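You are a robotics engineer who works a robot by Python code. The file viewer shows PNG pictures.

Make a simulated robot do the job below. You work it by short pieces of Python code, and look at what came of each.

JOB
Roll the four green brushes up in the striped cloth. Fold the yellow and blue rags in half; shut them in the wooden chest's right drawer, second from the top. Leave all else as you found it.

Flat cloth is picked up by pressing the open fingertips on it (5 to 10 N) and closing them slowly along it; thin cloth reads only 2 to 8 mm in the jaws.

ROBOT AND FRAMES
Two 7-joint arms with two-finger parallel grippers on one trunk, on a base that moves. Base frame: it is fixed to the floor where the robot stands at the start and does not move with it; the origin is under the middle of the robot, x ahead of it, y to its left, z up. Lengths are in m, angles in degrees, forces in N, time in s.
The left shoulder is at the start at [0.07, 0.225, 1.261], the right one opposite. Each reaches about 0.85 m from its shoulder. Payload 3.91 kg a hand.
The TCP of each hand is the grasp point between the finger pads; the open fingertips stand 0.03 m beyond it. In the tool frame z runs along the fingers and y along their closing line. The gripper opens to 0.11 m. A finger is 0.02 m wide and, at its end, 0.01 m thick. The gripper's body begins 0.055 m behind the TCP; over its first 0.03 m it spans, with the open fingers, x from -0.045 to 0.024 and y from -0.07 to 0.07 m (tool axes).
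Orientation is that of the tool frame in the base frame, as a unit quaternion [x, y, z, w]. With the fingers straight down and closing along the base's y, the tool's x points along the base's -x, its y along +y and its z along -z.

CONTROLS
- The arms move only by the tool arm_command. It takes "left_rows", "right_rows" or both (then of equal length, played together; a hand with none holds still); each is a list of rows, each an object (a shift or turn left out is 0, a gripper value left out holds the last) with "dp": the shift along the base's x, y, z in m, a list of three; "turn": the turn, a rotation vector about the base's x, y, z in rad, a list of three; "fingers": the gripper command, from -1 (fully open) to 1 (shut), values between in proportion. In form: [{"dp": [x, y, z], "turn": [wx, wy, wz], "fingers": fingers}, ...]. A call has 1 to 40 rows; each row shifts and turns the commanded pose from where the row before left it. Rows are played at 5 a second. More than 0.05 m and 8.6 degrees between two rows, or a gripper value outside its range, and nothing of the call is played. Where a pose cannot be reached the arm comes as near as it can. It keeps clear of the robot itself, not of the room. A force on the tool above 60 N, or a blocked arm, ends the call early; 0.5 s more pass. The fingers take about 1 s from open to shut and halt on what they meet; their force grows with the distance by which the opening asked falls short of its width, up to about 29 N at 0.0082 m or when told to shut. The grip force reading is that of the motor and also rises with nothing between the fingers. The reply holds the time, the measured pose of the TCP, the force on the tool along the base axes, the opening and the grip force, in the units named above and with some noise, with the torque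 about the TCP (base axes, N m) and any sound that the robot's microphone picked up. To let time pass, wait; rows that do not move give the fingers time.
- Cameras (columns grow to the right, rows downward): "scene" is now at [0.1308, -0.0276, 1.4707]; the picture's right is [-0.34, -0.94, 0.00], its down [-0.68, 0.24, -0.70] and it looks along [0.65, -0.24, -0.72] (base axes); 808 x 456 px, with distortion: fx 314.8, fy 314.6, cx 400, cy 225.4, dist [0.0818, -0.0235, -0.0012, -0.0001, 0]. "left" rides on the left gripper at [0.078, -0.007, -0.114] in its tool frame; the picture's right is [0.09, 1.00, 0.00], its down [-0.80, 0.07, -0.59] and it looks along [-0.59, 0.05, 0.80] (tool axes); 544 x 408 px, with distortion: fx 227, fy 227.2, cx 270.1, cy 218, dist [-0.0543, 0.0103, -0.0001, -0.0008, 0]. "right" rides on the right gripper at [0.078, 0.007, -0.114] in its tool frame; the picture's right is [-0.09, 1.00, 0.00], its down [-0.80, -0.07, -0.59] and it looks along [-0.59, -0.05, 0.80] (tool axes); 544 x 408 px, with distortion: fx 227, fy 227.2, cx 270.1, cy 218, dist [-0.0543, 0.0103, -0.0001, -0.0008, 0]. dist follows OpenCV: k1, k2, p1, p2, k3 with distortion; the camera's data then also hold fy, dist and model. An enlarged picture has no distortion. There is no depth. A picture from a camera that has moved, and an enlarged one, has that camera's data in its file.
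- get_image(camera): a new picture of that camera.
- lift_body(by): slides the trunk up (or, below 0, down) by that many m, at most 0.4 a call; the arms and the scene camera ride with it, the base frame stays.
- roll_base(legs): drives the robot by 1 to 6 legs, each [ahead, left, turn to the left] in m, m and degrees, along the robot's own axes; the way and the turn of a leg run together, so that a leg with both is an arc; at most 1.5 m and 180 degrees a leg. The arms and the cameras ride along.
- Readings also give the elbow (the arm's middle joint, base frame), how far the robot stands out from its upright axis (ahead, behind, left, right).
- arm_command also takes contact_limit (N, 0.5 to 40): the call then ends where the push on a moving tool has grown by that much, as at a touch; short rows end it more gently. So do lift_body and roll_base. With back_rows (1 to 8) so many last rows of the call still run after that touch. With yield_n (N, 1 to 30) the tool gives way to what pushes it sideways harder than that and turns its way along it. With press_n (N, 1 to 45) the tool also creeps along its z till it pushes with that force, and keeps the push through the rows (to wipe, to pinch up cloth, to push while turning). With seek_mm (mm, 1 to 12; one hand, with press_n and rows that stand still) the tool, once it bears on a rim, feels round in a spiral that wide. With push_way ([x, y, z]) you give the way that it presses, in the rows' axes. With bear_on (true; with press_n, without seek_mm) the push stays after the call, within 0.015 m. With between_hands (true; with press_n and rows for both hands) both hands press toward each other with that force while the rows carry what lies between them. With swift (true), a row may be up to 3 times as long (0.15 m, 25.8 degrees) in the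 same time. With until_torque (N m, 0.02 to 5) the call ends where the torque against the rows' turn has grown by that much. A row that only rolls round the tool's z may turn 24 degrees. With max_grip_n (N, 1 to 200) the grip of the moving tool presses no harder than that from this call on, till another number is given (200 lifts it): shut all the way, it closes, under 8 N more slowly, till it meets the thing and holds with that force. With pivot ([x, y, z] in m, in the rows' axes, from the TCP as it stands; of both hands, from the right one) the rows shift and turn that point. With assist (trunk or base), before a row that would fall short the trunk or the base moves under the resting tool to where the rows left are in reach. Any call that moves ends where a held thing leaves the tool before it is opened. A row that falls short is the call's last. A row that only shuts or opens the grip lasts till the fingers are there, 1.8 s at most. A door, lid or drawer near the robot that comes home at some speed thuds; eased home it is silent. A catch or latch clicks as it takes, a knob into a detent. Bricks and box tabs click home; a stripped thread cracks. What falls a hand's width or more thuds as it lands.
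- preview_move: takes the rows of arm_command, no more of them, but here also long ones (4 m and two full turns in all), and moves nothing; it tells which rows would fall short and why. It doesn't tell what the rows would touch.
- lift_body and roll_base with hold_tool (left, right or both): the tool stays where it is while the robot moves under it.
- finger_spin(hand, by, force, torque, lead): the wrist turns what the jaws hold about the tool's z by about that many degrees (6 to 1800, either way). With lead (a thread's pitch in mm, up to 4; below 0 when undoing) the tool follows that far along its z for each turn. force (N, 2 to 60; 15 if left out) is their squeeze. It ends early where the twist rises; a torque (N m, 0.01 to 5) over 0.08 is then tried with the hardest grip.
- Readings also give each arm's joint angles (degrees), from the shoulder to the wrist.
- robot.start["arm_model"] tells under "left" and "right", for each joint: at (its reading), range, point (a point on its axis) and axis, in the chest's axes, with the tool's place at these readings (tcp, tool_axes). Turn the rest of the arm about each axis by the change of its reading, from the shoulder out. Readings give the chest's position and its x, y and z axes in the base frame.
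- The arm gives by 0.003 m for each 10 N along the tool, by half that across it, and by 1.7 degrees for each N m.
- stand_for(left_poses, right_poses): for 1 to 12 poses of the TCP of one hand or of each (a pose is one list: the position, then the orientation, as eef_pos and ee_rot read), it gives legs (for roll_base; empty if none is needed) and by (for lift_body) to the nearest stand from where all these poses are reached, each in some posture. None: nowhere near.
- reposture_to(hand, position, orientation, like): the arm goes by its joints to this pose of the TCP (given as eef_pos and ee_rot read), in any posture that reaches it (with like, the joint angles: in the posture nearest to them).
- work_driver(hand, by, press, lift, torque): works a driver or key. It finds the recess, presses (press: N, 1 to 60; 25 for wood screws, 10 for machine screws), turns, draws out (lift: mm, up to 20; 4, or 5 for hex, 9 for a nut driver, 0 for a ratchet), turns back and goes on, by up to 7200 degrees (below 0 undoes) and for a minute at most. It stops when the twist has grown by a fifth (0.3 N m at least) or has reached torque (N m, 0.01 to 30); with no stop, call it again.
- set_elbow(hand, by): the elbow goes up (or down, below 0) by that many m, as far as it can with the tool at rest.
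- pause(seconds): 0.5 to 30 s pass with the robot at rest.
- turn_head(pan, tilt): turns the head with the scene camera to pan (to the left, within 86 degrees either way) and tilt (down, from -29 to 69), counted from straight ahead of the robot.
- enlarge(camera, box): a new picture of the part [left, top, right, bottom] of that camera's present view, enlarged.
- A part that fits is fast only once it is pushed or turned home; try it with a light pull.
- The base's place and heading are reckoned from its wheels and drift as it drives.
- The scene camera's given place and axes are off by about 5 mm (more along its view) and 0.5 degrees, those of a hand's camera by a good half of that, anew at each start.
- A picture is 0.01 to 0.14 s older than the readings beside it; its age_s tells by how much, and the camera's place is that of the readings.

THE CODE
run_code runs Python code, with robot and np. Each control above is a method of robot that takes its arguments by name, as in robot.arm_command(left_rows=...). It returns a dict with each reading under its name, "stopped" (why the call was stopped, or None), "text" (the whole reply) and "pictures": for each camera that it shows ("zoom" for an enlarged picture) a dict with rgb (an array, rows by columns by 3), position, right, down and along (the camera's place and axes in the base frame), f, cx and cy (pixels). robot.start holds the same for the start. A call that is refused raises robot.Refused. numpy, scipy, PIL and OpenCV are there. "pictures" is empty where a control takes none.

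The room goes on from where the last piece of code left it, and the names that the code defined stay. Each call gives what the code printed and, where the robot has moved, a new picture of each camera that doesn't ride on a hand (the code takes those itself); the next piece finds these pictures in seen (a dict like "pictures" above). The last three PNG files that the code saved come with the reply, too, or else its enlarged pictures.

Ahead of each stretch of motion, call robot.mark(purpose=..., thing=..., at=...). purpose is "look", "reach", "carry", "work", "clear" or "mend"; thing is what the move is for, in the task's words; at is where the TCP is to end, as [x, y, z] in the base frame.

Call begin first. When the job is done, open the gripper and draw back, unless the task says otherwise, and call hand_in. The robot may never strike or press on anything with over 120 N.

Request:
begin()

```text
The code runs in /workdir/runs/start0.
time: 0.0
left_eef_pos: [0.3638, 0.2537, 0.7867]
left_ee_rot: [0.0, 1.0, 0.0, 0.0]
left_contact_force: [0.0, 0.0, 0.0]
left_torque: [0.0, 0.0, 0.0]
left_width: 0.1099
left_grasp_force: 0.0
left_joint angles: [-16.4, -2.6, 7.0, 111.4, -5.7, -94.7, -1.8]
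left_elbow: [0.004, 0.214, 0.968]
right_eef_pos: [0.2998, -0.0668, 0.7433]
right_ee_rot: [0.0, 1.0, 0.0, 0.0]
right_contact_force: [0.0, 0.0, 0.0]
right_torque: [0.0, 0.0, 0.0]
right_width: 0.1099
right_grasp_force: 0.0
right_joint angles: [-16.2, 11.0, -33.4, 106.7, 1.1, -87.2, 33.8]
right_elbow: [0.003, -0.271, 0.971]
trunk travel left (down, up): [-0.756, 0.184]
robot x, y, heading: [0.0027, 0.0014, -0.1]
stands out: [0.41, 0.26, 0.32, 0.34]
chest position: [0.0022, 0.0004, 1.2606]
chest axes: [[1.0, 0.0, -0.0018], [0.0, 1.0, -0.0003], [0.0018, 0.0003, 1.0]]
head pan, tilt: [-19.8, 45.9]
at 0 s; pictures: scene
```

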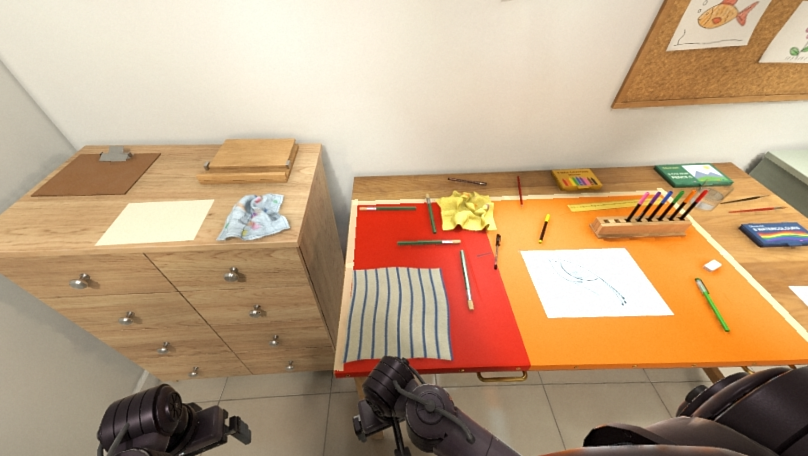

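```python
import pprint
print(robot.start.keys())
for k,v in robot.start.items():
    if k not in ('pictures','text'): print(k, v)
p=robot.start['pictures']['scene']
print({k:v for k,v in p.items() if k!='rgb'})
r=robot.enlarge(camera='scene',box=[330,170,530,380])
print(r['text'])
r=robot.enlarge(camera='scene',box=[170,130,340,260])
r=robot.enlarge(camera='scene',box=[40,230,360,400])
```

```text
dict_keys(['stopped', 'text', 'time', 'left_eef_pos', 'left_ee_rot', 'left_contact_force', 'left_torque', 'left_width', 'left_grasp_force', 'left_joint angles', 'left_elbow', 'right_eef_pos', 'right_ee_rot', 'right_contact_force', 'right_torque', 'right_width', 'right_grasp_force', 'right_joint angles', 'right_elbow', 'trunk travel left (down, up)', 'robot x, y, heading', 'stands out', 'chest position', 'chest axes', 'head pan, tilt', 'pictures', 'arm_model'])
stopped None
time 0.0
left_eef_pos [0.3638, 0.2537, 0.7867]
left_ee_rot [0.0, 1.0, 0.0, 0.0]
left_contact_force [0.0, 0.0, 0.0]
left_torque [0.0, 0.0, 0.0]
left_width 0.1099
left_grasp_force 0.0
left_joint angles [-16.4, -2.6, 7.0, 111.4, -5.7, -94.7, -1.8]
left_elbow [0.004, 0.214, 0.968]
right_eef_pos [0.2998, -0.0668, 0.7433]
right_ee_rot [0.0, 1.0, 0.0, 0.0]
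right_contact_force [0.0, 0.0, 0.0]
right_torque [0.0, 0.0, 0.0]
right_width 0.1099
right_grasp_force 0.0
right_joint angles [-16.2, 11.0, -33.4, 106.7, 1.1, -87.2, 33.8]
right_elbow [0.003, -0.271, 0.971]
trunk travel left (down, up) [-0.756, 0.184]
robot x, y, heading [0.0027, 0.0014, -0.1]
stands out [0.41, 0.26, 0.32, 0.34]
chest position [0.0022, 0.0004, 1.2606]
chest axes [[1.0, 0.0, -0.0018], [0.0, 1.0, -0.0003], [0.0018, 0.0003, 1.0]]
head pan, tilt [-19.8, 45.9]
arm_model {'left': {'at': [-16.45, -2.57, 7.02, 111.38, -5.74, -94.69, -1.76], 'range': [[-66.0, 170.0], [-23.0, 147.0], [-147.0, 147.0], [2.0, 144.0], [-84.0, 84.0], [-115.0, 115.0], [-172.0, 172.0]], 'point': [[0.0678, 0.1546, 0.0004], [0.0678, 0.2246, 0.0004], [0.0425, 0.2206, -0.0859], [0.0024, 0.2137, -0.2929], [0.2857, 0.2508, -0.2887], [0.3604, 0.2531, -0.2823], [0.3606, 0.2531, -0.3373]], 'axis': [[0.0, -1.0, -0.0003], [0.9596, 0.0001, -0.2814], [0.2811, 0.0445, 0.9586], [0.1298, -0.9915, 0.0079], [-0.0849, -0.0031, 0.9964], [0.0303, -0.9995, -0.0006], [-0.0031, -0.0007, 1.0]], 'slides': [False, False, False, False, False, False, False], 'tcp': [0.361, 0.2532, -0.4723], 'tool_axes': [[-1.0, 0.0003, -0.0031], [0.0003, 1.0, 0.0007], [0.0031, 0.0007, -1.0]]}, 'right': {'at': [-16.17, 10.99, -33.39, 106.71, 1.12, -87.17, 33.83], 'range': [[-66.0, 170.0], [-23.0, 147.0], [-147.0, 147.0], [2.0, 144.0], [-84.0, 84.0], [-115.0, 115.0], [-172.0, 172.0]], 'point': [[0.0678, -0.1554, 0.0003], [0.0678, -0.2254, 0.0002], [0.0433, -0.2425, -0.0847], [0.0017, -0.2717, -0.2894], [0.2343, -0.1091, -0.3226], [0.2965, -0.0674, -0.3261], [0.2967, -0.0674, -0.3811]], 'axis': [[0.0, -1.0, -0.0003], [-0.961, -0.0001, 0.2767], [-0.2716, -0.1904, -0.9434], [0.5729, -0.8196, 0.0004], [-0.0378, -0.0269, -0.9989], [0.5568,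 -0.8306, 0.0013], [0.0033, 0.0006, -1.0]], 'slides': [False, False, False, False, False, False, False], 'tcp': [0.2972, -0.0673, -0.5161], 'tool_axes': [[-1.0, -0.0001, -0.0033], [-0.0001, 1.0, 0.0006], [0.0033, 0.0006, -1.0]]}}
{'position': array([ 0.1308, -0.0276,  1.4707]), 'right': array([-3.385e-01, -9.410e-01,  9.000e-04]), 'down': array([-0.6766,  0.2427, -0.6952]), 'along': array([ 0.654 , -0.2359, -0.7188]), 'f': 314.8, 'cx': 400.0, 'cy': 225.4, 'fy': 314.6, 'dist': array([ 0.0818, -0.0235, -0.0012, -0.0001,  0.    ]), 'model': 'radial', 'age_s': 0.035}
2.20 times; it has an f, cx and cy of its own
at 0 s; pictures: 002_zoom.png, 003_zoom.png, 004_zoom.png
```

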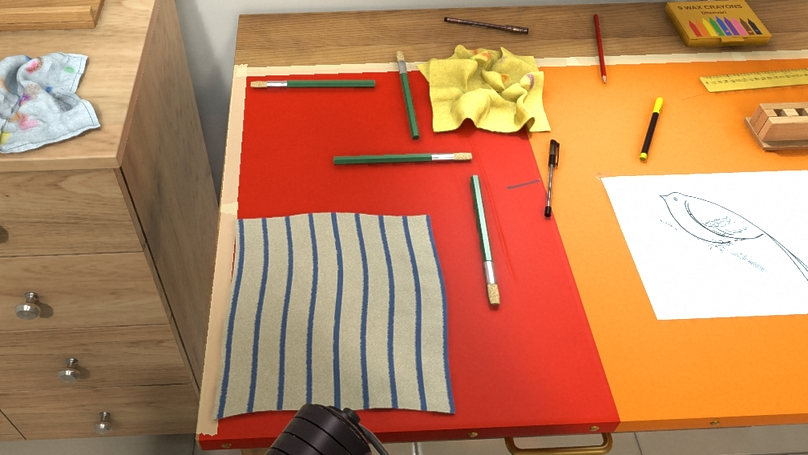

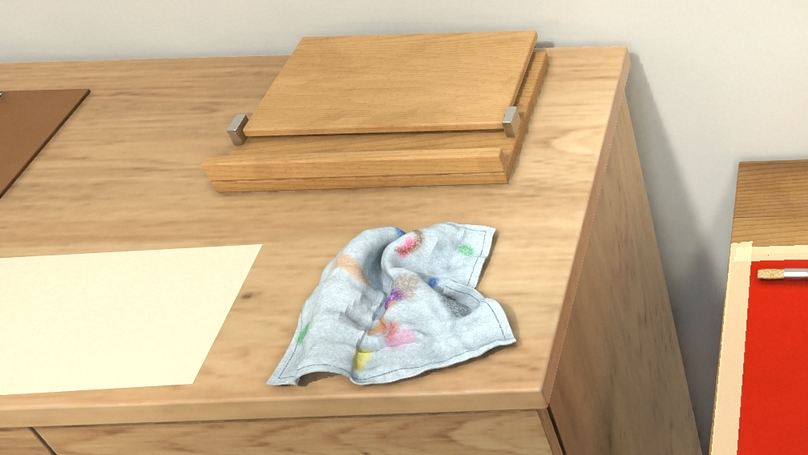

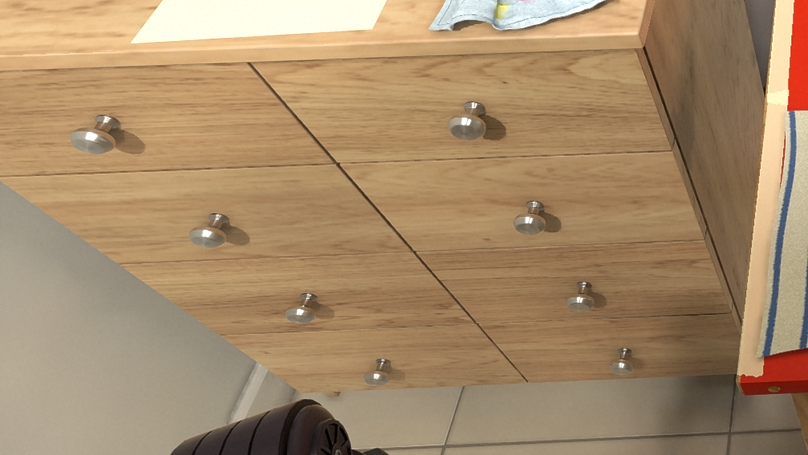

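```python
import cv2, os
from PIL import Image
from scipy.spatial.transform import Rotation as Rot
def ray(p,u,v):
    K=np.array([[p['f'],0,p['cx']],[0,p.get('fy',p['f']),p['cy']],[0,0,1.]])
    d=p.get('dist',None)
    if d is None: d=np.zeros(5)
    xy=cv2.undistortPointsIter(np.array([[[u,v]]],float),K,np.array(d,float),None,None,(3,100,1e-9))[0,0]
    w=xy[0]*np.array(p['right'])+xy[1]*np.array(p['down'])+np.array(p['along'])
    return np.array(p['position']),w/np.linalg.norm(w)
def onz(p,u,v,z):
    o,w=ray(p,u,v); return o+w*(z-o[2])/w[2]
def proj(p,P):
    P=np.atleast_2d(np.array(P,float))-np.array(p['position'])
    c=np.stack([P@p['right'],P@p['down'],P@p['along']],1)
    K=np.array([[p['f'],0,p['cx']],[0,p.get('fy',p['f']),p['cy']],[0,0,1.]])
    d=p.get('dist',None)
    if d is None: d=np.zeros(5)
    return cv2.projectPoints(c,np.zeros(3),np.zeros(3),K,np.array(d,float))[0][:,0,:]
def tri(*obs):
    A=np.zeros((3,3));b=np.zeros(3);rs=[]
    for p,u,v in obs:
        o,w=ray(p,u,v);M=np.eye(3)-np.outer(w,w);A+=M;b+=M@o;rs.append((o,M))
    X=np.linalg.solve(A,b)
    return X,[round(float(np.linalg.norm(M@(X-o))),4) for o,M in rs]
def save(p,name,s=1):
    im=Image.fromarray(np.array(p['rgb']).astype(np.uint8))
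    if s!=1: im=im.resize((int(im.width*s),int(im.height*s)),Image.LANCZOS)
    im.save(name)
def shot(c,s=1.5,name=None):
    p=robot.get_image(camera=c)['pictures'][c]
    save(p,name or (c+'.png'),s); return p
np.set_printoptions(precision=4,suppress=True)
S0=robot.start['pictures']['scene']
L0=shot('left');R0=shot('right')
for p in (L0,R0): print({k:v for k,v in p.items() if k!='rgb'})
```

```text
{'position': array([0.2857, 0.2469, 0.9007]), 'right': array([-0.0865,  0.9962, -0.0003]), 'down': array([0.8015, 0.0698, 0.594 ]), 'along': array([ 0.5918,  0.0512, -0.8044]), 'f': 227.0, 'cx': 270.1, 'cy': 218.0, 'fy': 227.2, 'dist': array([-0.0543,  0.0103, -0.0001, -0.0008,  0.    ]), 'model': 'radial', 'age_s': 0.047}
{'position': array([ 0.2216, -0.0603,  0.8563]), 'right': array([ 0.0894,  0.996 , -0.0003]), 'down': array([ 0.8013, -0.0717,  0.594 ]), 'along': array([ 0.5916, -0.0534, -0.8045]), 'f': 227.0, 'cx': 270.1, 'cy': 218.0, 'fy': 227.2, 'dist': array([-0.0543,  0.0103, -0.0001, -0.0008,  0.    ]), 'model': 'radial', 'age_s': 0.028}
at 0 s; pictures: left.png, right.png
```

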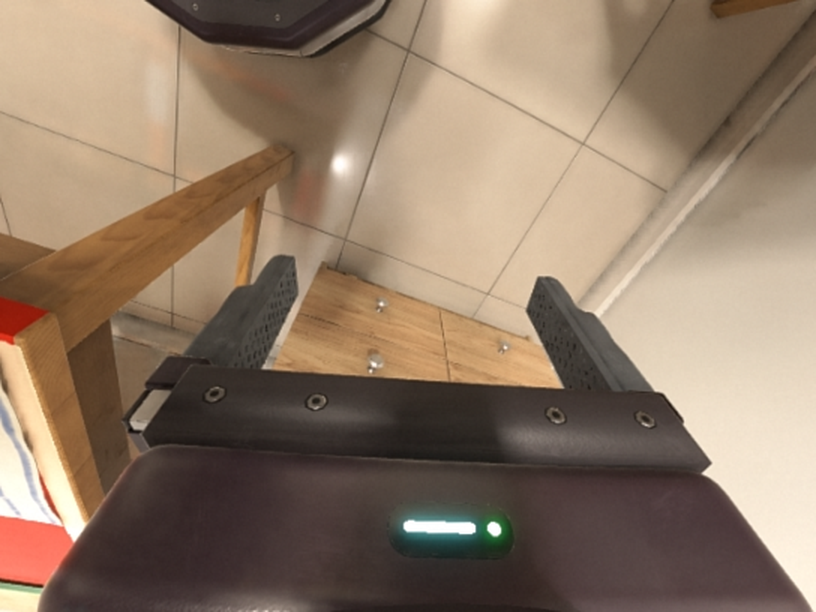

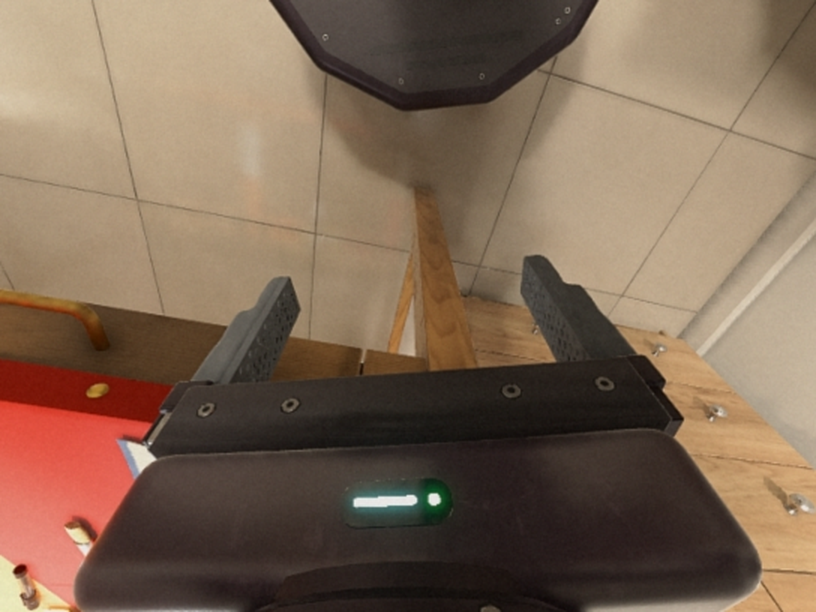

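```python
def zoom(c,box,name=None):
    p=robot.enlarge(camera=c,box=box)['pictures']['zoom']
    return p
Z1=zoom('scene',[330,170,530,380]);Z2=zoom('scene',[170,130,340,260]);Z3=zoom('scene',[40,230,360,400])
print({k:v for k,v in Z1.items() if k!='rgb'})
print('tack',tri((Z1,473,435),(R0,97/1.5,391/1.5)))
print('brush tip',tri((Z1,495,305),(R0,72/1.5,522/1.5)))
print('cloth corner',tri((Z1,454,414),(R0,117/1.5,439/1.5)))
print('knob R4',tri((Z3,622,367),(L0,381/1.5,303/1.5)))
print('knob R3',tri((Z3,580,302),(L0,375/1.5,360/1.5)))
print('knob L4',tri((Z3,377,377),(L0,504/1.5,347/1.5),(R0,659/1.5,348/1.5)))
print('knob L3',tri((Z3,301,314),(R0,717/1.5,411/1.5)))
print('knob L2',tri((Z3,208,237),(R0,799/1.5,503/1.5)))
print('table corner',tri((Z1,197,435),(L0,20/1.5,340/1.5)))
a=zoom('right',[0,240,160,408]); b=zoom('left',[0,160,160,408]); c=zoom('scene',[330,330,480,400])
```

```text
{'position': array([ 0.1308, -0.0276,  1.4707]), 'right': array([-0.3385, -0.941 ,  0.0009]), 'down': array([-0.6766,  0.2427, -0.6952]), 'along': array([ 0.654 , -0.2359, -0.7188]), 'f': 691.1, 'cx': 339.7, 'cy': 121.2, 'age_s': 0.035}
tack (array([ 0.3367, -0.2444,  0.7318]), [0.0055, 0.0055])
brush tip (array([ 0.4514, -0.3299,  0.7508]), [0.0044, 0.0044])
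cloth corner (array([ 0.3557, -0.2301,  0.7508]), [0.0046, 0.0046])
knob R4 (array([0.722 , 0.2203, 0.2016]), [0.0115, 0.0115])
knob R3 (array([0.7247, 0.2215, 0.4082]), [0.0079, 0.0079])
knob L4 (array([0.8268, 0.5492, 0.205 ]), [0.0105, 0.013, 0.0064])
knob L3 (array([0.8235, 0.5465, 0.4106]), [0.0035, 0.0035])
knob L2 (array([0.8296, 0.5508, 0.6025]), [0.0033, 0.0033])
table corner (array([0.4263, 0.0216, 0.7456]), [0.0034, 0.0034])
at 0 s; pictures: 010_zoom.png, 011_zoom.png, 012_zoom.png
```

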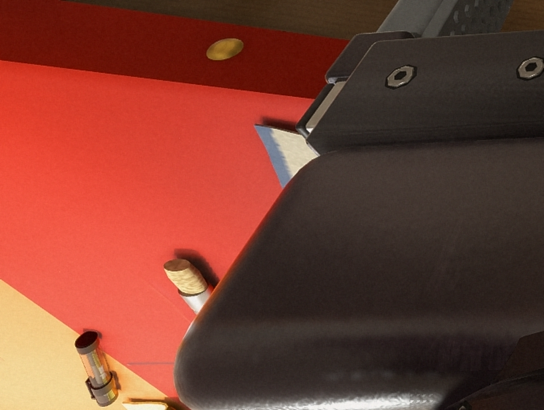

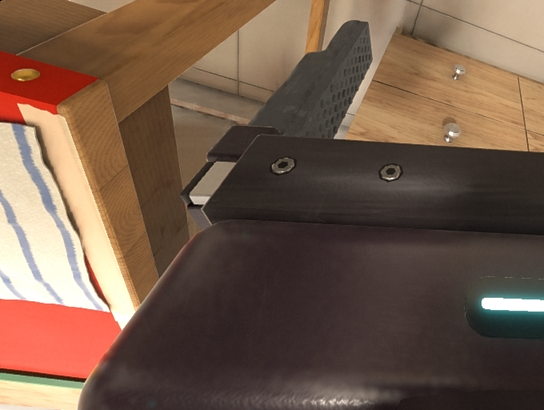

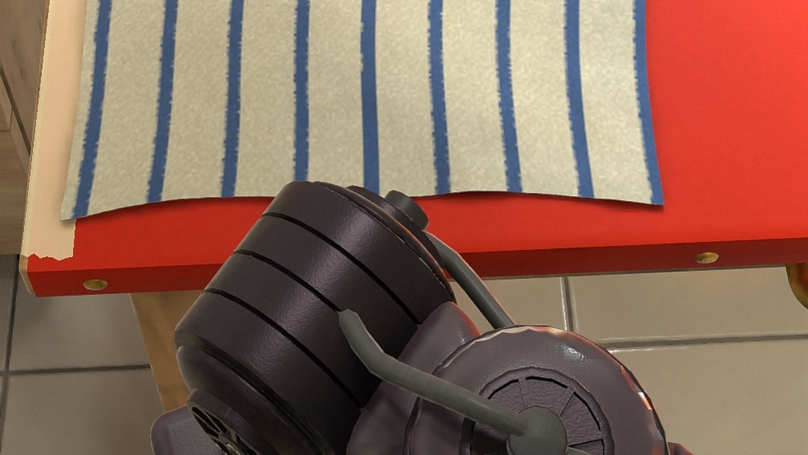

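```python
zt=0.748
pts={'tab FL':(197,435),'tab F2':(617,421),'tab BL':(240,15),'cloth NL':(217,418),'cloth NR':(454,414),'cloth FR':(430,215),'cloth FL':(238,218),
'b1 tip':(251,84),'b1 end':(375,83),'b2 tip':(400,51),'b2 end':(415,138),'b3 tip':(472,156),'b3 end':(333,160),'b4 tip':(495,308),'b4 end':(475,176),
'y NL':(433,131),'y NR':(551,130),'y FL':(417,64),'y FR':(535,58),'pen a':(554,140),'pen b':(548,217)}
for k,(u,v) in pts.items(): print(k,onz(Z1,u,v,zt))
a=onz(S0,335,371,zt);b=onz(S0,800,358,zt);print(a,b,np.degrees(np.arctan2(*(b-a)[[1,0]]))+90)
a=onz(Z1,197,435,zt);b=onz(Z1,240,15,zt);print(a,b,np.degrees(np.arctan2(*(b-a)[[1,0]])))
# chest
kL=np.array([0.8268,0.549]);kR=np.array([0.723,0.221]);print(np.degrees(np.arctan2(*(kR-kL)[[1,0]]))+90,np.linalg.norm(kR-kL))
for z in (0.86,0.88,0.9,0.92):
    a=onz(Z2,541,392,z);b=onz(Z2,0,410,z);c=onz(Z2,626,47,z)
    print(z,a,b,c,np.degrees(np.arctan2(*(a-b)[[1,0]]))+90,np.degrees(np.arctan2(*(c-a)[[1,0]])))
```

```text
tab FL [0.4218 0.0203 0.748 ]
tab F2 [ 0.29   -0.3877  0.748 ]
tab BL [ 1.0834 -0.1899  0.748 ]
cloth NL [ 0.4316 -0.0025  0.748 ]
cloth NR [ 0.3529 -0.2335  0.748 ]
cloth FR [ 0.5912 -0.3173  0.748 ]
cloth FL [ 0.67   -0.0838  0.748 ]
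b1 tip [ 0.909  -0.1635  0.748 ]
b1 end [ 0.8469 -0.3435  0.748 ]
b2 tip [ 0.9038 -0.4097  0.748 ]
b2 end [ 0.7209 -0.3543  0.748 ]
b3 tip [ 0.6631 -0.4148  0.748 ]
b3 end [ 0.7214 -0.2309  0.748 ]
b4 tip [ 0.4458 -0.3319  0.748 ]
b4 end [ 0.6296 -0.402   0.748 ]
y NL [ 0.7247 -0.3842  0.748 ]
y NR [ 0.6692 -0.5448  0.748 ]
y FL [ 0.8655 -0.4225  0.748 ]
y FR [ 0.8152 -0.6058  0.748 ]
pen a [ 0.6508 -0.5383  0.748 ]
pen b [ 0.5371 -0.4585  0.748 ]
[0.4204 0.0181 0.748 ] [ 0.119  -0.9433  0.748 ] -17.403457648710983
[0.4218 0.0203 0.748 ] [ 1.0834 -0.1899  0.748 ] -17.627052700578222
-17.560674028715212 0.34403261473296404
0.86 [0.719  0.0383 0.86  ] [0.8324 0.4048 0.86  ] [ 1.1624 -0.102   0.86  ] -17.192102653788993 -17.553031878435178
0.88 [0.6998 0.0361 0.88  ] [0.8094 0.3907 0.88  ] [ 1.1286 -0.0995  0.88  ] -17.192102653789007 -17.553031878435185
0.9 [0.6805 0.034  0.9   ] [0.7865 0.3765 0.9   ] [ 1.0948 -0.0971  0.9   ] -17.192102653788993 -17.553031878435185
0.92 [0.6612 0.0318 0.92  ] [0.7635 0.3623 0.92  ] [ 1.061  -0.0946  0.92  ] -17.19210265378898 -17.55303187843519
at 0 s; pictures: none, as the robot has not moved
```

```python
TH=np.radians(-17.5)
RF=Rot.from_rotvec([0,0,TH]).as_matrix()
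def toF(p): return RF.T@np.array(p,float)
def toB(p): return RF@np.array(p,float)
for k,(u,v) in pts.items(): print(k,toF(onz(Z1,u,v,zt)))
Za=zoom('scene',[385,230,510,315]);Zb=zoom('scene',[350,180,500,250]);Zc=zoom('scene',[425,180,510,240])
for z in (0.15,0.2,0.25,0.3): print(z,onz(R0,405/1.5,110/1.5,z),onz(R0,492/1.5,103/1.5,z),onz(L0,305/1.5,57/1.5,z))
print('leg foot',toF(onz(R0,424/1.5,187/1.5,0)),toF(onz(L0,285/1.5,147/1.5,0)))
print('chest foot',toF(onz(L0,322/1.5,264/1.5,0)))
print('wall',toF(onz(L0,640/1.5,220/1.5,0)),toF(onz(L0,780/1.5,50/1.5,0)),'thing',toF(onz(L0,715/1.5,15/1.5,0)))
```

```text
tab FL [0.3962 0.1462 0.748 ]
tab F2 [ 0.3931 -0.2825  0.748 ]
tab BL [1.0903 0.1447 0.748 ]
cloth NL [0.4124 0.1274 0.748 ]
cloth NR [ 0.4068 -0.1166  0.748 ]
cloth FR [ 0.6592 -0.1248  0.748 ]
cloth FL [0.6642 0.1216 0.748 ]
b1 tip [0.9161 0.1174 0.748 ]
b1 end [ 0.911  -0.0729  0.748 ]
b2 tip [ 0.9851 -0.119   0.748 ]
b2 end [ 0.7941 -0.1211  0.748 ]
b3 tip [ 0.7572 -0.1962  0.748 ]
b3 end [ 0.7574 -0.0033  0.748 ]
b4 tip [ 0.5249 -0.1825  0.748 ]
b4 end [ 0.7214 -0.1941  0.748 ]
y NL [ 0.8067 -0.1485  0.748 ]
y NR [ 0.802  -0.3183  0.748 ]
y FL [ 0.9525 -0.1426  0.748 ]
y FR [ 0.9596 -0.3326  0.748 ]
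pen a [ 0.7826 -0.3177  0.748 ]
pen b [ 0.6502 -0.2758  0.748 ]
0.15 [ 0.2634 -0.0644  0.15  ] [0.2652 0.0898 0.15  ] [0.2626 0.0673 0.15  ]
0.2 [ 0.2604 -0.0641  0.2   ] [0.2621 0.0792 0.2   ] [0.2641 0.0793 0.2   ]
0.25 [ 0.2575 -0.0638  0.25  ] [0.259  0.0686 0.25  ] [0.2657 0.0912 0.25  ]
0.3 [ 0.2545 -0.0635  0.3   ] [0.2559 0.0579 0.3   ] [0.2672 0.1032 0.3   ]
leg foot [0.4271 0.0989 0.    ] [0.4271 0.1039 0.    ]
chest foot [0.6952 0.2653 0.    ]
wall [0.2311 1.0306 0.    ] [-0.1791  1.0386  0.    ] thing [-0.1615  0.8589  0.    ]
at 0 s; pictures: 013_zoom.png, 014_zoom.png, 015_zoom.png
```

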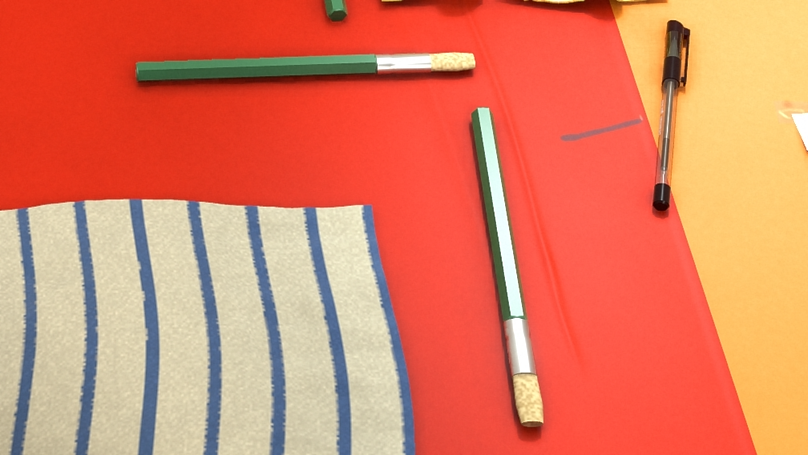

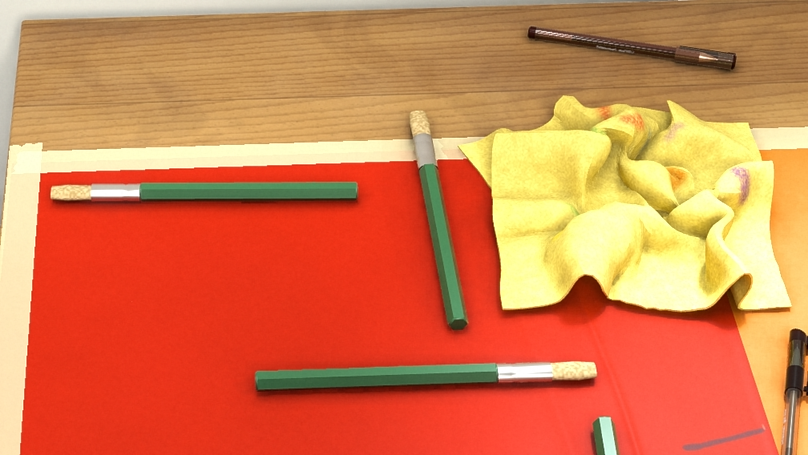

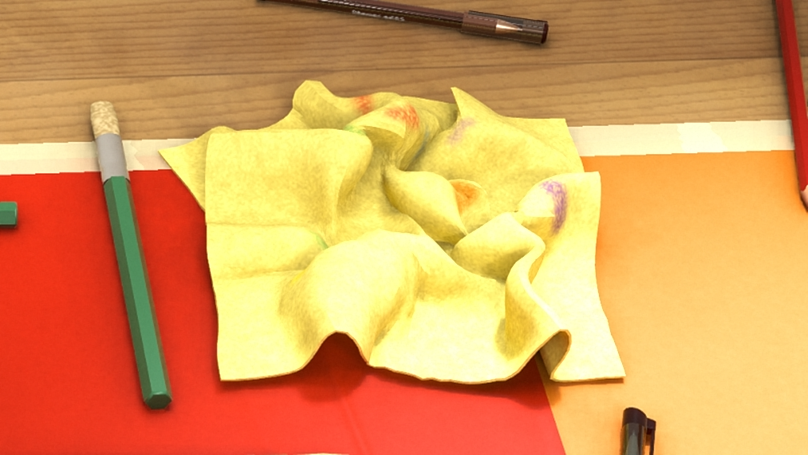

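```python
for x in (0.24,0.2,0.16,0.12):
    r=robot.preview_move(right_rows=[{'dp':[x-0.2998,0.0668,-0.1]}])
    print(x,r['text'][:500]);print()
print(r.keys())
for u,v in [(270,0),(318,68),(405,110),(492,103),(575,45),(597,0)]:
    q=onz(R0,u/1.5,v/1.5,0.2);print(q,np.hypot(q[0],q[1]))
for u,v in [(147,0),(205,43),(305,57),(383,15)]:
    q=onz(L0,u/1.5,v/1.5,0.2);print(q,np.hypot(q[0],q[1]))
print('handle',toF(tri((Z1,512,450),(R0,88/1.5,312/1.5))[0]))
a=onz(Za,483,113,0.755);print('w',np.linalg.norm(onz(Za,491,220,0.755)-onz(Za,514,220,0.755)))
```

```text
0.24 every row is in reach

0.2 every row is in reach

0.16 every row is in reach

0.12 every row is in reach

dict_keys(['stopped', 'text', 'every row is in reach', 'pictures'])
[ 0.1028 -0.2454  0.2   ] 0.26602024054705675
[ 0.1901 -0.1945  0.2   ] 0.2720160802973259
[ 0.2604 -0.0641  0.2   ] 0.26820664270319167
[0.2621 0.0792 0.2   ] 0.27381768468521483
[0.1937 0.2034 0.2   ] 0.28082417045372154
[0.1426 0.2264 0.2   ] 0.26757833224006233
[ 0.2076 -0.1618  0.2   ] 0.26318543469707384
[ 0.256  -0.0832  0.2   ] 0.2692244396066793
[0.2641 0.0793 0.2   ] 0.27575664576979614
[0.2002 0.2049 0.2   ] 0.2864769078527822
handle [ 0.4017 -0.1879  0.6611]
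w 0.011861915450988724
at 0 s; pictures: scene
```

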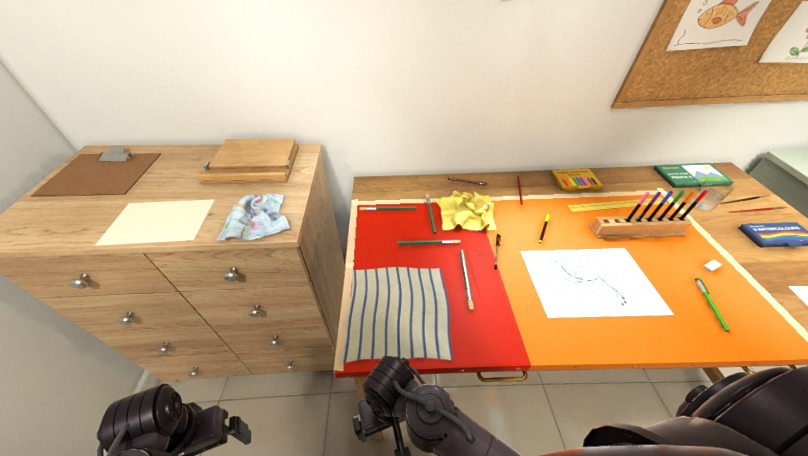

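```python
for z in (0.64,0.75,0.85,0.95):
  for x in (0.28,0.24,0.2,0.16,0.12,0.06,0.0):
    r=robot.preview_move(right_rows=[{'dp':[x-0.2998,0.0668,z-0.7433]}])
    t=r['text'][:160]
    if 'every row' not in t: print(z,x,t.replace('\n',' ')); break
AM=robot.start['arm_model']
def fk(h,q):
    m=AM[h];R=np.eye(3);t=np.zeros(3);P=[]
    for i in range(7):
        a=np.array(m['axis'][i]);p=np.array(m['point'][i]);P.append(R@p+t)
        Ri=Rot.from_rotvec(a/np.linalg.norm(a)*np.radians(q[i]-m['at'][i])).as_matrix()
        t=R@(p-Ri@p)+t;R=R@Ri
    return R@np.array(m['tcp'])+t,R@np.array(m['tool_axes']).T,P
from scipy.optimize import least_squares
def ik(h,pF,RFt,stand,cz,q0=None):
    # stand=(X,Y,heading in F)
    Rs=Rot.from_rotvec([0,0,np.radians(stand[2])]).as_matrix()
    p=Rs.T@(np.array(pF)-np.array([stand[0],stand[1],cz]));R=Rs.T@RFt
    rg=np.array(AM[h]['range']);q0=np.array(AM[h]['at'] if q0 is None else q0,float)
    def f(q):
        a,b,_=fk(h,q);return np.r_[(a-p)*10,Rot.from_matrix(b@R.T).as_rotvec()*2,(q-q0)*1e-4]
    s=least_squares(f,np.clip(q0,rg[:,0]+2,rg[:,1]-2),bounds=(rg[:,0]+1,rg[:,1]-1))
    a,b,P=fk(h,s.x)
    return np.round(s.x),round(float(np.linalg.norm(a-p)),4),round(float(np.degrees(Rot.from_matrix(b@R.T).magnitude())),1),Rs@P[3]+np.array([stand[0],stand[1],cz])
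def ori(az,lx=0,ly=0):
    # tool x (camera side) at azimuth az in F; fingers down, then pointing lx deg toward +X and ly deg toward +Y
    a=np.radians(az);x=np.array([np.cos(a),np.sin(a),0]);z=np.array([0,0,-1.]);R=np.stack([x,np.cross(z,x),z],1)
    return Rot.from_rotvec([0,-np.radians(lx),0]).as_matrix()@Rot.from_rotvec([np.radians(ly),0,0]).as_matrix()@R
for st,cz in [((0.2,-0.15,0),1.16),((0.22,-0.15,0),1.2),((0.24,-0.17,0),1.2)]:
    print(st,cz)
    print('b1',ik('left',[0.914,0.02,0.78],ori(90,5),st,cz))
    print('b2',ik('right',[0.88,-0.12,0.78],ori(180,25),st,cz))
    print('b4',ik('right',[0.63,-0.19,0.78],ori(180),st,cz))
    print('pl',ik('right',[0.59,0,0.78],ori(270),st,cz))
    print('edgeR',ik('right',[0.43,-0.06,0.78],ori(270),st,cz))
    print('edgeL',ik('left',[0.43,0.06,0.78],ori(90),st,cz))
```

```text
0.64 0.0 right hand would fall short: row 1 (row 1: the arm would meet the robot's body; short by 0.054 m and 0.0 degrees; no clear posture reaches the last pose from he
0.75 0.0 right hand would fall short: row 1 (row 1: the arm would meet the robot's body; short by 0.051 m and 0.0 degrees; no clear posture reaches the last pose from he
0.85 0.0 right hand would fall short: row 1 (row 1: the arm would meet the robot's body; short by 0.048 m and 0.0 degrees; no clear posture reaches the last pose from he
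0.95 0.28 right hand would fall short: row 1 (row 1: joint 6 at its end (1 is at the shoulder); short by 0.045 m and 0.0 degrees; another posture of the arm reaches the l
(0.2, -0.15, 0) 1.16
b1 (array([ 66.,  -4.,  -4.,  13.,  -6., -74., -79.]), 0.0001, 0.0, array([0.5499, 0.0544, 1.0582]))
b2 (array([ 45., -13., -30.,  45.,   1., -69.,  32.]), 0.0, 0.0, array([ 0.4866, -0.2982,  0.969 ]))
b4 (array([   7.,   -4.,  -27.,  102.,    0., -110.,   27.]), 0.0, 0.0, array([ 0.3228, -0.3475,  0.8659]))
pl (array([  15.,  -22.,  -38.,   79.,  -29., -106.,  -20.]), 0.0, 0.0, array([ 0.3524, -0.2516,  0.8996]))
edgeR (array([  -9.,   -4.,  -53.,  112.,  -26., -112.,  -13.]), 0.0, 0.0, array([ 0.2346, -0.336 ,  0.864 ]))
edgeL (array([ -42.,  -17.,    9.,  143.,  -36., -101.,  -73.]), 0.0, 0.0, array([ 0.0895, -0.0094,  0.9333]))
(0.22, -0.15, 0) 1.2
b1 (array([ 58.,  -2.,  -6.,  21., -14., -74., -71.]), 0.0, 0.0, array([0.552 , 0.062 , 1.0573]))
b2 (array([ 41., -12., -33.,  46.,   2., -66.,  33.]), 0.0, 0.0, array([ 0.4917, -0.3034,  0.9913]))
b4 (array([   2.,   -1.,  -28.,  101.,   -0., -104.,   28.]), 0.0, 0.0, array([ 0.3186, -0.3586,  0.9016]))
pl (array([  12.,  -19.,  -41.,   78.,  -30., -101.,  -16.]), 0.0, 0.0, array([ 0.3634, -0.267 ,  0.9302]))
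edgeR (array([  -9.,   -0.,  -55.,  109.,  -28., -106.,   -8.]), 0.0, 0.0, array([ 0.253 , -0.3582,  0.9021]))
edgeL (array([-47., -11.,   9., 139., -38., -91., -66.]), 0.0, 0.0, array([0.0845, 0.0221, 0.9852]))
(0.24, -0.17, 0) 1.2
b1 (array([ 49.,   1.,  -5.,  37., -24., -80., -64.]), 0.0, 0.0, array([0.5476, 0.0596, 1.019 ]))
b2 (array([ 39., -12., -37.,  50.,   4., -68.,  35.]), 0.0, 0.0, array([ 0.5019, -0.3208,  0.9831]))
b4 (array([   1.,   -1.,  -33.,  103.,    0., -104.,   32.]), 0.0, 0.0, array([ 0.3318, -0.3806,  0.9009]))
pl (array([  12.,  -20.,  -45.,   77.,  -29., -100.,  -13.]), 0.0, 0.0, array([ 0.3799, -0.281 ,  0.9317]))
edgeR (array([  -8.,   -1.,  -60.,  107.,  -28., -106.,   -3.]), 0.0, 0.0, array([ 0.2777, -0.3718,  0.902 ]))
edgeL (array([-51., -17.,  15., 141., -41., -88., -72.]), 0.0, 0.0, array([ 0.0969, -0.0279,  1.0026]))
at 0 s; pictures: scene
```

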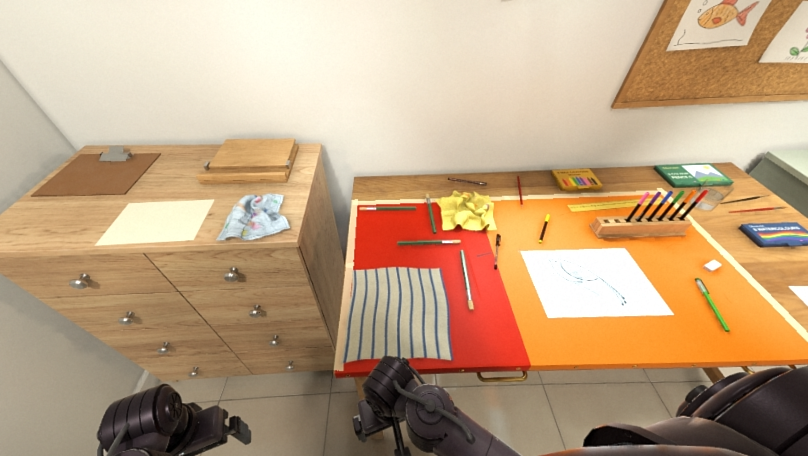

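```python
from scipy.interpolate import PchipInterpolator
from scipy.spatial.transform import RotationSpline, Slerp
ST=dict(robot.start)
FW={'left':0.11,'right':0.11}
def upd(r):
    for k,v in r.items():
        if k!='pictures': ST[k]=v
    return r
def pos(h): return toF(ST[h+'_eef_pos'])
def rot(h): return RF.T@Rot.from_quat(ST[h+'_ee_rot']).as_matrix()
def rep(r=None):
    if r is not None and r.get('stopped'): print('STOPPED',r['stopped'])
    for h in ('left','right'):
        print(h,'F',pos(h),'z',rot(h)[:,2].round(2),'f',toF(ST[h+'_contact_force']).round(1),'w',ST[h+'_width'],'g',ST[h+'_grasp_force'],'q',ST[h+'_joint angles'])
    print('t',ST['time'],'base',toF(list(ST['robot x, y, heading'][:2])+[0])[:2],round(ST['robot x, y, heading'][2]-np.degrees(TH),1),'cz',ST['chest position'][2])
    if r is not None:
        ex=[l for l in r['text'].split('\n') if not l.startswith(('left_','right_','time','trunk','robot x','stands','chest','head'))]
        if ex: print('  ',' | '.join(ex)[:600])
def fcmd(w): return float(np.clip(1-2*w/0.11,-1,1))
def plan(W,step=0.04,ang=7.5,hold=0,nmin=2,ease=True,start=None):
    # W: {hand:[(posF,R or None,width or None),...]}, same count of waypoints; smooth path through them
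    n=len(next(iter(W.values())));D={}
    for h,w in W.items():
        s0=(start or {}).get(h)
        P=[pos(h) if s0 is None else s0[0]];R=[rot(h) if s0 is None else s0[1]];G=[FW[h]]
        for e in w:
            e=list(e)+[None]*(3-len(e))
            P.append(P[-1] if e[0] is None else np.array(e[0],float));R.append(R[-1] if e[1] is None else e[1]);G.append(G[-1] if e[2] is None else e[2])
        D[h]=(np.array(P),Rot.from_matrix(np.array(R)),np.array(G))
    steps=np.broadcast_to(step,(n,))
    c=np.array([max(max(np.linalg.norm(P[i+1]-P[i])/steps[i],np.degrees((R[i+1]*R[i].inv()).magnitude())/ang,0.3) for P,R,G in D.values()) for i in range(n)])
    s=np.r_[0,np.cumsum(c)];N=max(nmin,int(np.ceil(s[-1]+(1 if ease else 0))))
    while True:
        wts=np.ones(N)
        if ease and N>=3: wts[0]=0.55;wts[-1]=0.45
        t=np.r_[0,np.cumsum(wts)]/wts.sum()*s[-1];t[-1]=s[-1]
        out={};ok=True
        for h,(P,R,G) in D.items():
            p=PchipInterpolator(s,P)(t);r=Slerp(s,R)(t);g=np.interp(t,s,G);rows=[]
            for i in range(N):
                dp=toB(p[i+1]-p[i]);tv=toB((r[i+1]*r[i].inv()).as_rotvec())
                if np.linalg.norm(dp)>0.0495 or np.degrees(np.linalg.norm(tv))>8.5: ok=False
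                row={'dp':dp.tolist(),'turn':tv.tolist()}
                if np.ptp(G)>1e-6: row['fingers']=fcmd(g[i+1])
                rows.append(row)
            rows+=[{'dp':[0,0,0]}]*hold
            out[h+'_rows']=rows
        if ok: return out,{h:float(D[h][2][-1]) for h in D}
        N+=1
def prev(W,**k):
    rows,_=plan(W,**k);r=robot.preview_move(**{a:b[:40] for a,b in rows.items()});print(len(next(iter(rows.values()))),'rows:',r['text'][:700]);return 'every row is in reach' in r['text']
def go(W,step=0.04,ang=7.5,hold=0,nmin=2,ease=True,quiet=False,check=True,start=None,**kw):
    rows,g=plan(W,step,ang,hold,nmin,ease,start)
    n=len(next(iter(rows.values())))
    if check:
        t=robot.preview_move(**{a:b[:40] for a,b in rows.items()})['text']
        if 'every row is in reach' not in t: raise RuntimeError('not moved: '+t)
    for i in range(0,n,40):
        r=upd(robot.arm_command(**{a:b[i:i+40] for a,b in rows.items()},**kw))
        if r['stopped']: break
    FW.update(g)
    if not quiet or r['stopped']: rep(r)
    return r
def grip(ws,n=1,quiet=False,**kw):
    r=upd(robot.arm_command(**{h+'_rows':[{'fingers':fcmd(w)}]*n for h,w in ws.items()},**kw));FW.update(ws)
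    if not quiet: rep(r)
    return r
def mark(p,t,at): robot.mark(purpose=p,thing=t,at=[round(float(v),3) for v in toB(at)])
W={'left':[(toF([0.37,0.27,0.88]),ori(90+17.5),0.04)],'right':[(toF([0.30,-0.09,0.82]),None,None),]}
W={'left':[(toF([0.367,0.26,0.83]),ori(135+17.5),0.08),(toF([0.38,0.26,0.87]),ori(90+17.5),0.04)],'right':[(toF([0.30,-0.085,0.81]),None,0.08),(toF([0.32,-0.16,0.87]),None,0.04)]}
if prev(W):
    mark('reach','green brushes',[0.62,-0.19,0.87])
    go(W)
```

```text
13 rows: left hand would fall short: row 1, 2, 3, 4, 5, 6, 7, 8, 9, 10, 11, 12, 13 (row 1: the arm would meet the robot's body; short by 0.003 m and 3.0 degrees; another posture of the arm reaches the last pose; with assist the robot looks for a place from which the rows are in reach)
right hand would fall short: row 12, 13 (row 12: the arm would meet the robot's body; short by 0.02 m and 0.0 degrees; another posture of the arm reaches the last pose; with assist the robot looks for a place from which the rows are in reach)
at 0 s; pictures: scene
```

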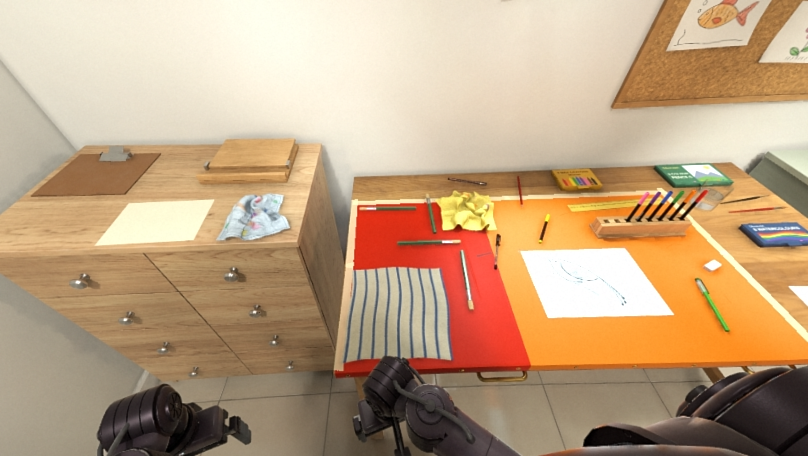

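```python
def oriB(az,lx=0,ly=0): return RF.T@ori(az,lx,ly)
print(pos('left'),rot('left'))
for lx in (0,10,20):
  for az in (180,135,90):
    print(lx,az,end=' ')
    prev({'left':[(toF([0.40,0.26,0.87]),oriB(az,lx),0.04)]})
for lx in (10,20):
    prev({'right':[(toF([0.31,-0.085,0.81]),oriB(180,lx/2),0.08),(toF([0.35,-0.16,0.87]),oriB(180,lx),0.04)]})
```

```text
[0.2707 0.3514 0.7867] [[-0.9537 -0.3007  0.    ]
 [-0.3007  0.9537  0.    ]
 [ 0.      0.     -1.    ]]
0 180 4 rows: left hand would fall short: row 1, 2, 3, 4 (row 1: the arm would meet the robot's body; short by 0.016 m and 0.0 degrees; another posture of the arm reaches the last pose; with assist the robot looks for a place from which the rows are in reach)
0 135 7 rows: left hand would fall short: row 1, 2, 3, 4, 5, 6, 7 (row 1: the arm would meet the robot's body; short by 0.007 m and 4.0 degrees; another posture of the arm reaches the last pose; with assist the robot looks for a place from which the rows are in reach)
0 90 13 rows: left hand would fall short: row 1, 2, 3, 4, 5, 6, 7, 8, 9, 10, 11, 12, 13 (row 1: the arm would meet the robot's body; short by 0.003 m and 3.0 degrees; another posture of the arm reaches the last pose; with assist the robot looks for a place from which the rows are in reach)
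10 180 4 rows: left hand would fall short: row 1, 2, 3, 4 (row 1: the arm would meet the robot's body; short by 0.013 m and 1.0 degrees; another posture of the arm reaches the last pose; with assist the robot looks for a place from which the rows are in reach)
10 135 8 rows: left hand would fall short: row 1, 2, 3, 4, 5, 6, 7, 8 (row 1: the arm would meet the robot's body; short by 0.004 m and 2.0 degrees; another posture of the arm reaches the last pose; with assist the robot looks for a place from which the rows are in reach)
10 90 14 rows: left hand would fall short: row 2, 3, 4, 5, 6, 7, 8, 9, 10, 11, 12, 13, 14 (row 2: the arm would meet the robot's body; short by 0.007 m and 7.0 degrees; another posture of the arm reaches the last pose; with assist the robot looks for a place from which the rows are in reach)
20 180 4 rows: every row is in reach
20 135 8 rows: every row is in reach
20 90 14 rows: every row is in reach
6 rows: every row is in reach
6 rows: every row is in reach
at 0 s; pictures: scene
```

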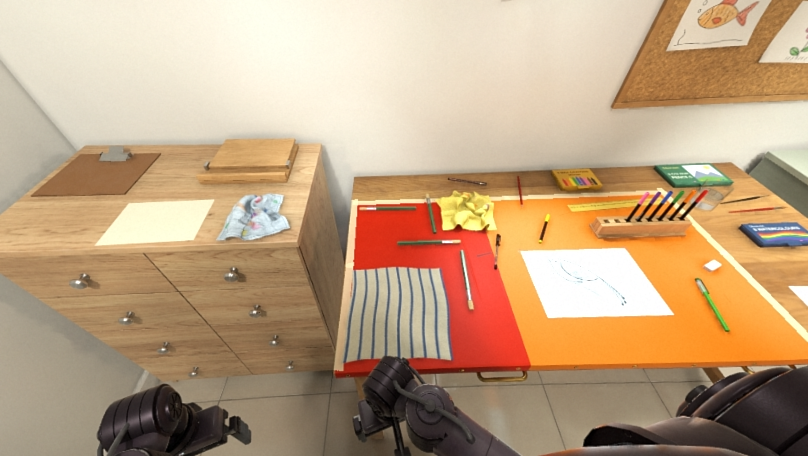

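```python
W={'left':[(toF([0.38,0.257,0.83]),oriB(135,12),0.08),(toF([0.40,0.26,0.87]),oriB(90,20),0.04)],'right':[(toF([0.31,-0.085,0.81]),oriB(180,8),0.08),(toF([0.35,-0.16,0.87]),oriB(180,15),0.04)]}
mark('reach','green brushes',[0.62,-0.19,0.87])
go(W)
def drive(X,Y,hd=0,**kw):
    x,y,h=ST['robot x, y, heading'];t=toB([X,Y,0])[:2]-np.array([x,y]);dh=hd+np.degrees(TH)-h
    a=np.radians(h);d=np.array([np.cos(a)*t[0]+np.sin(a)*t[1],-np.sin(a)*t[0]+np.cos(a)*t[1]])
    w=np.radians(dh)
    if abs(w)>1e-3:
        V=np.array([[np.sin(w),-(1-np.cos(w))],[1-np.cos(w),np.sin(w)]])/w;d=np.linalg.solve(V,d)
    r=upd(robot.roll_base(legs=[[float(d[0]),float(d[1]),float(dh)]],**kw));rep(r);return r
r=drive(0.215,-0.17)
```

```text
left F [0.3019 0.3684 0.8708] z [ 0.33  0.11 -0.94] f [ 1.5  1.1 -0.2] w 0.0403 g 0.0 q [-18.4, -10.0, 15.6, 125.8, -25.0, -85.6, -83.3]
right F [ 0.3812 -0.0479  0.8704] z [ 0.25  0.08 -0.97] f [ 0.  -0.1 -1.3] w 0.0399 g 0.1 q [-23.8, 13.9, -16.8, 131.1, 1.5, -90.1, 20.1]
t 4.7 base [0.0022 0.0021] 17.4 cz 1.2609
   left joints allow a turn about the tool's z of: [0.0, -330.0] | right joints allow a turn about the tool's z of: [190.0, -190.0]
left F [0.6107 0.0904 0.8708] z [ 0.34  0.   -0.94] f [ 0.2 -0.7  1. ] w 0.0403 g 0.1 q [-20.1, -6.8, 8.4, 126.4, -0.2, -85.6, -100.6]
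right F [ 0.5613 -0.33    0.8705] z [ 0.26  0.   -0.97] f [ 1.5 -0.5 -1.7] w 0.0399 g 0.0 q [-23.7, 13.8, -16.7, 131.2, 1.5, -90.3, 20.0]
t 8.2 base [ 0.2118 -0.168 ] 0.2 cz 1.2598
at 8 s; pictures: scene
```

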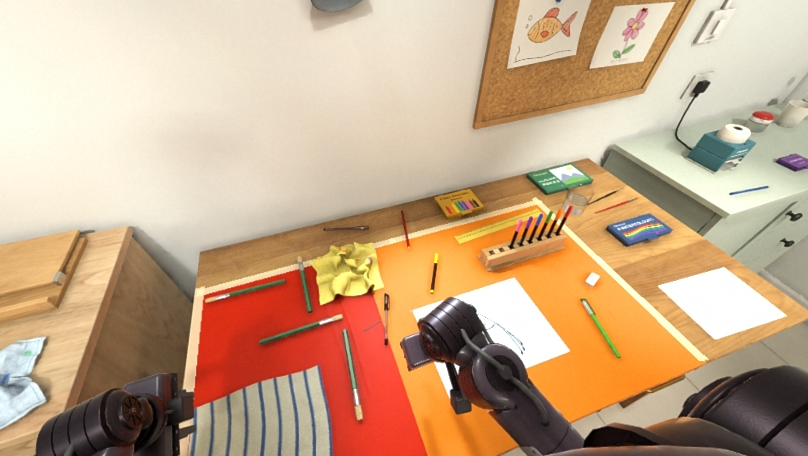

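```python
S1=seen['scene']
mark('look','green brushes and striped cloth',pos('right'))
r=upd(robot.turn_head(pan=12,tilt=60))
S2=robot.get_image(camera='scene')['pictures']['scene']
L2=shot('left');R2=shot('right')
Z4=zoom('scene',[260,70,560,370]);save(Z4,'z.png')
```

```text
at 10 s; pictures: scene, left.png, right.png, z.png
```

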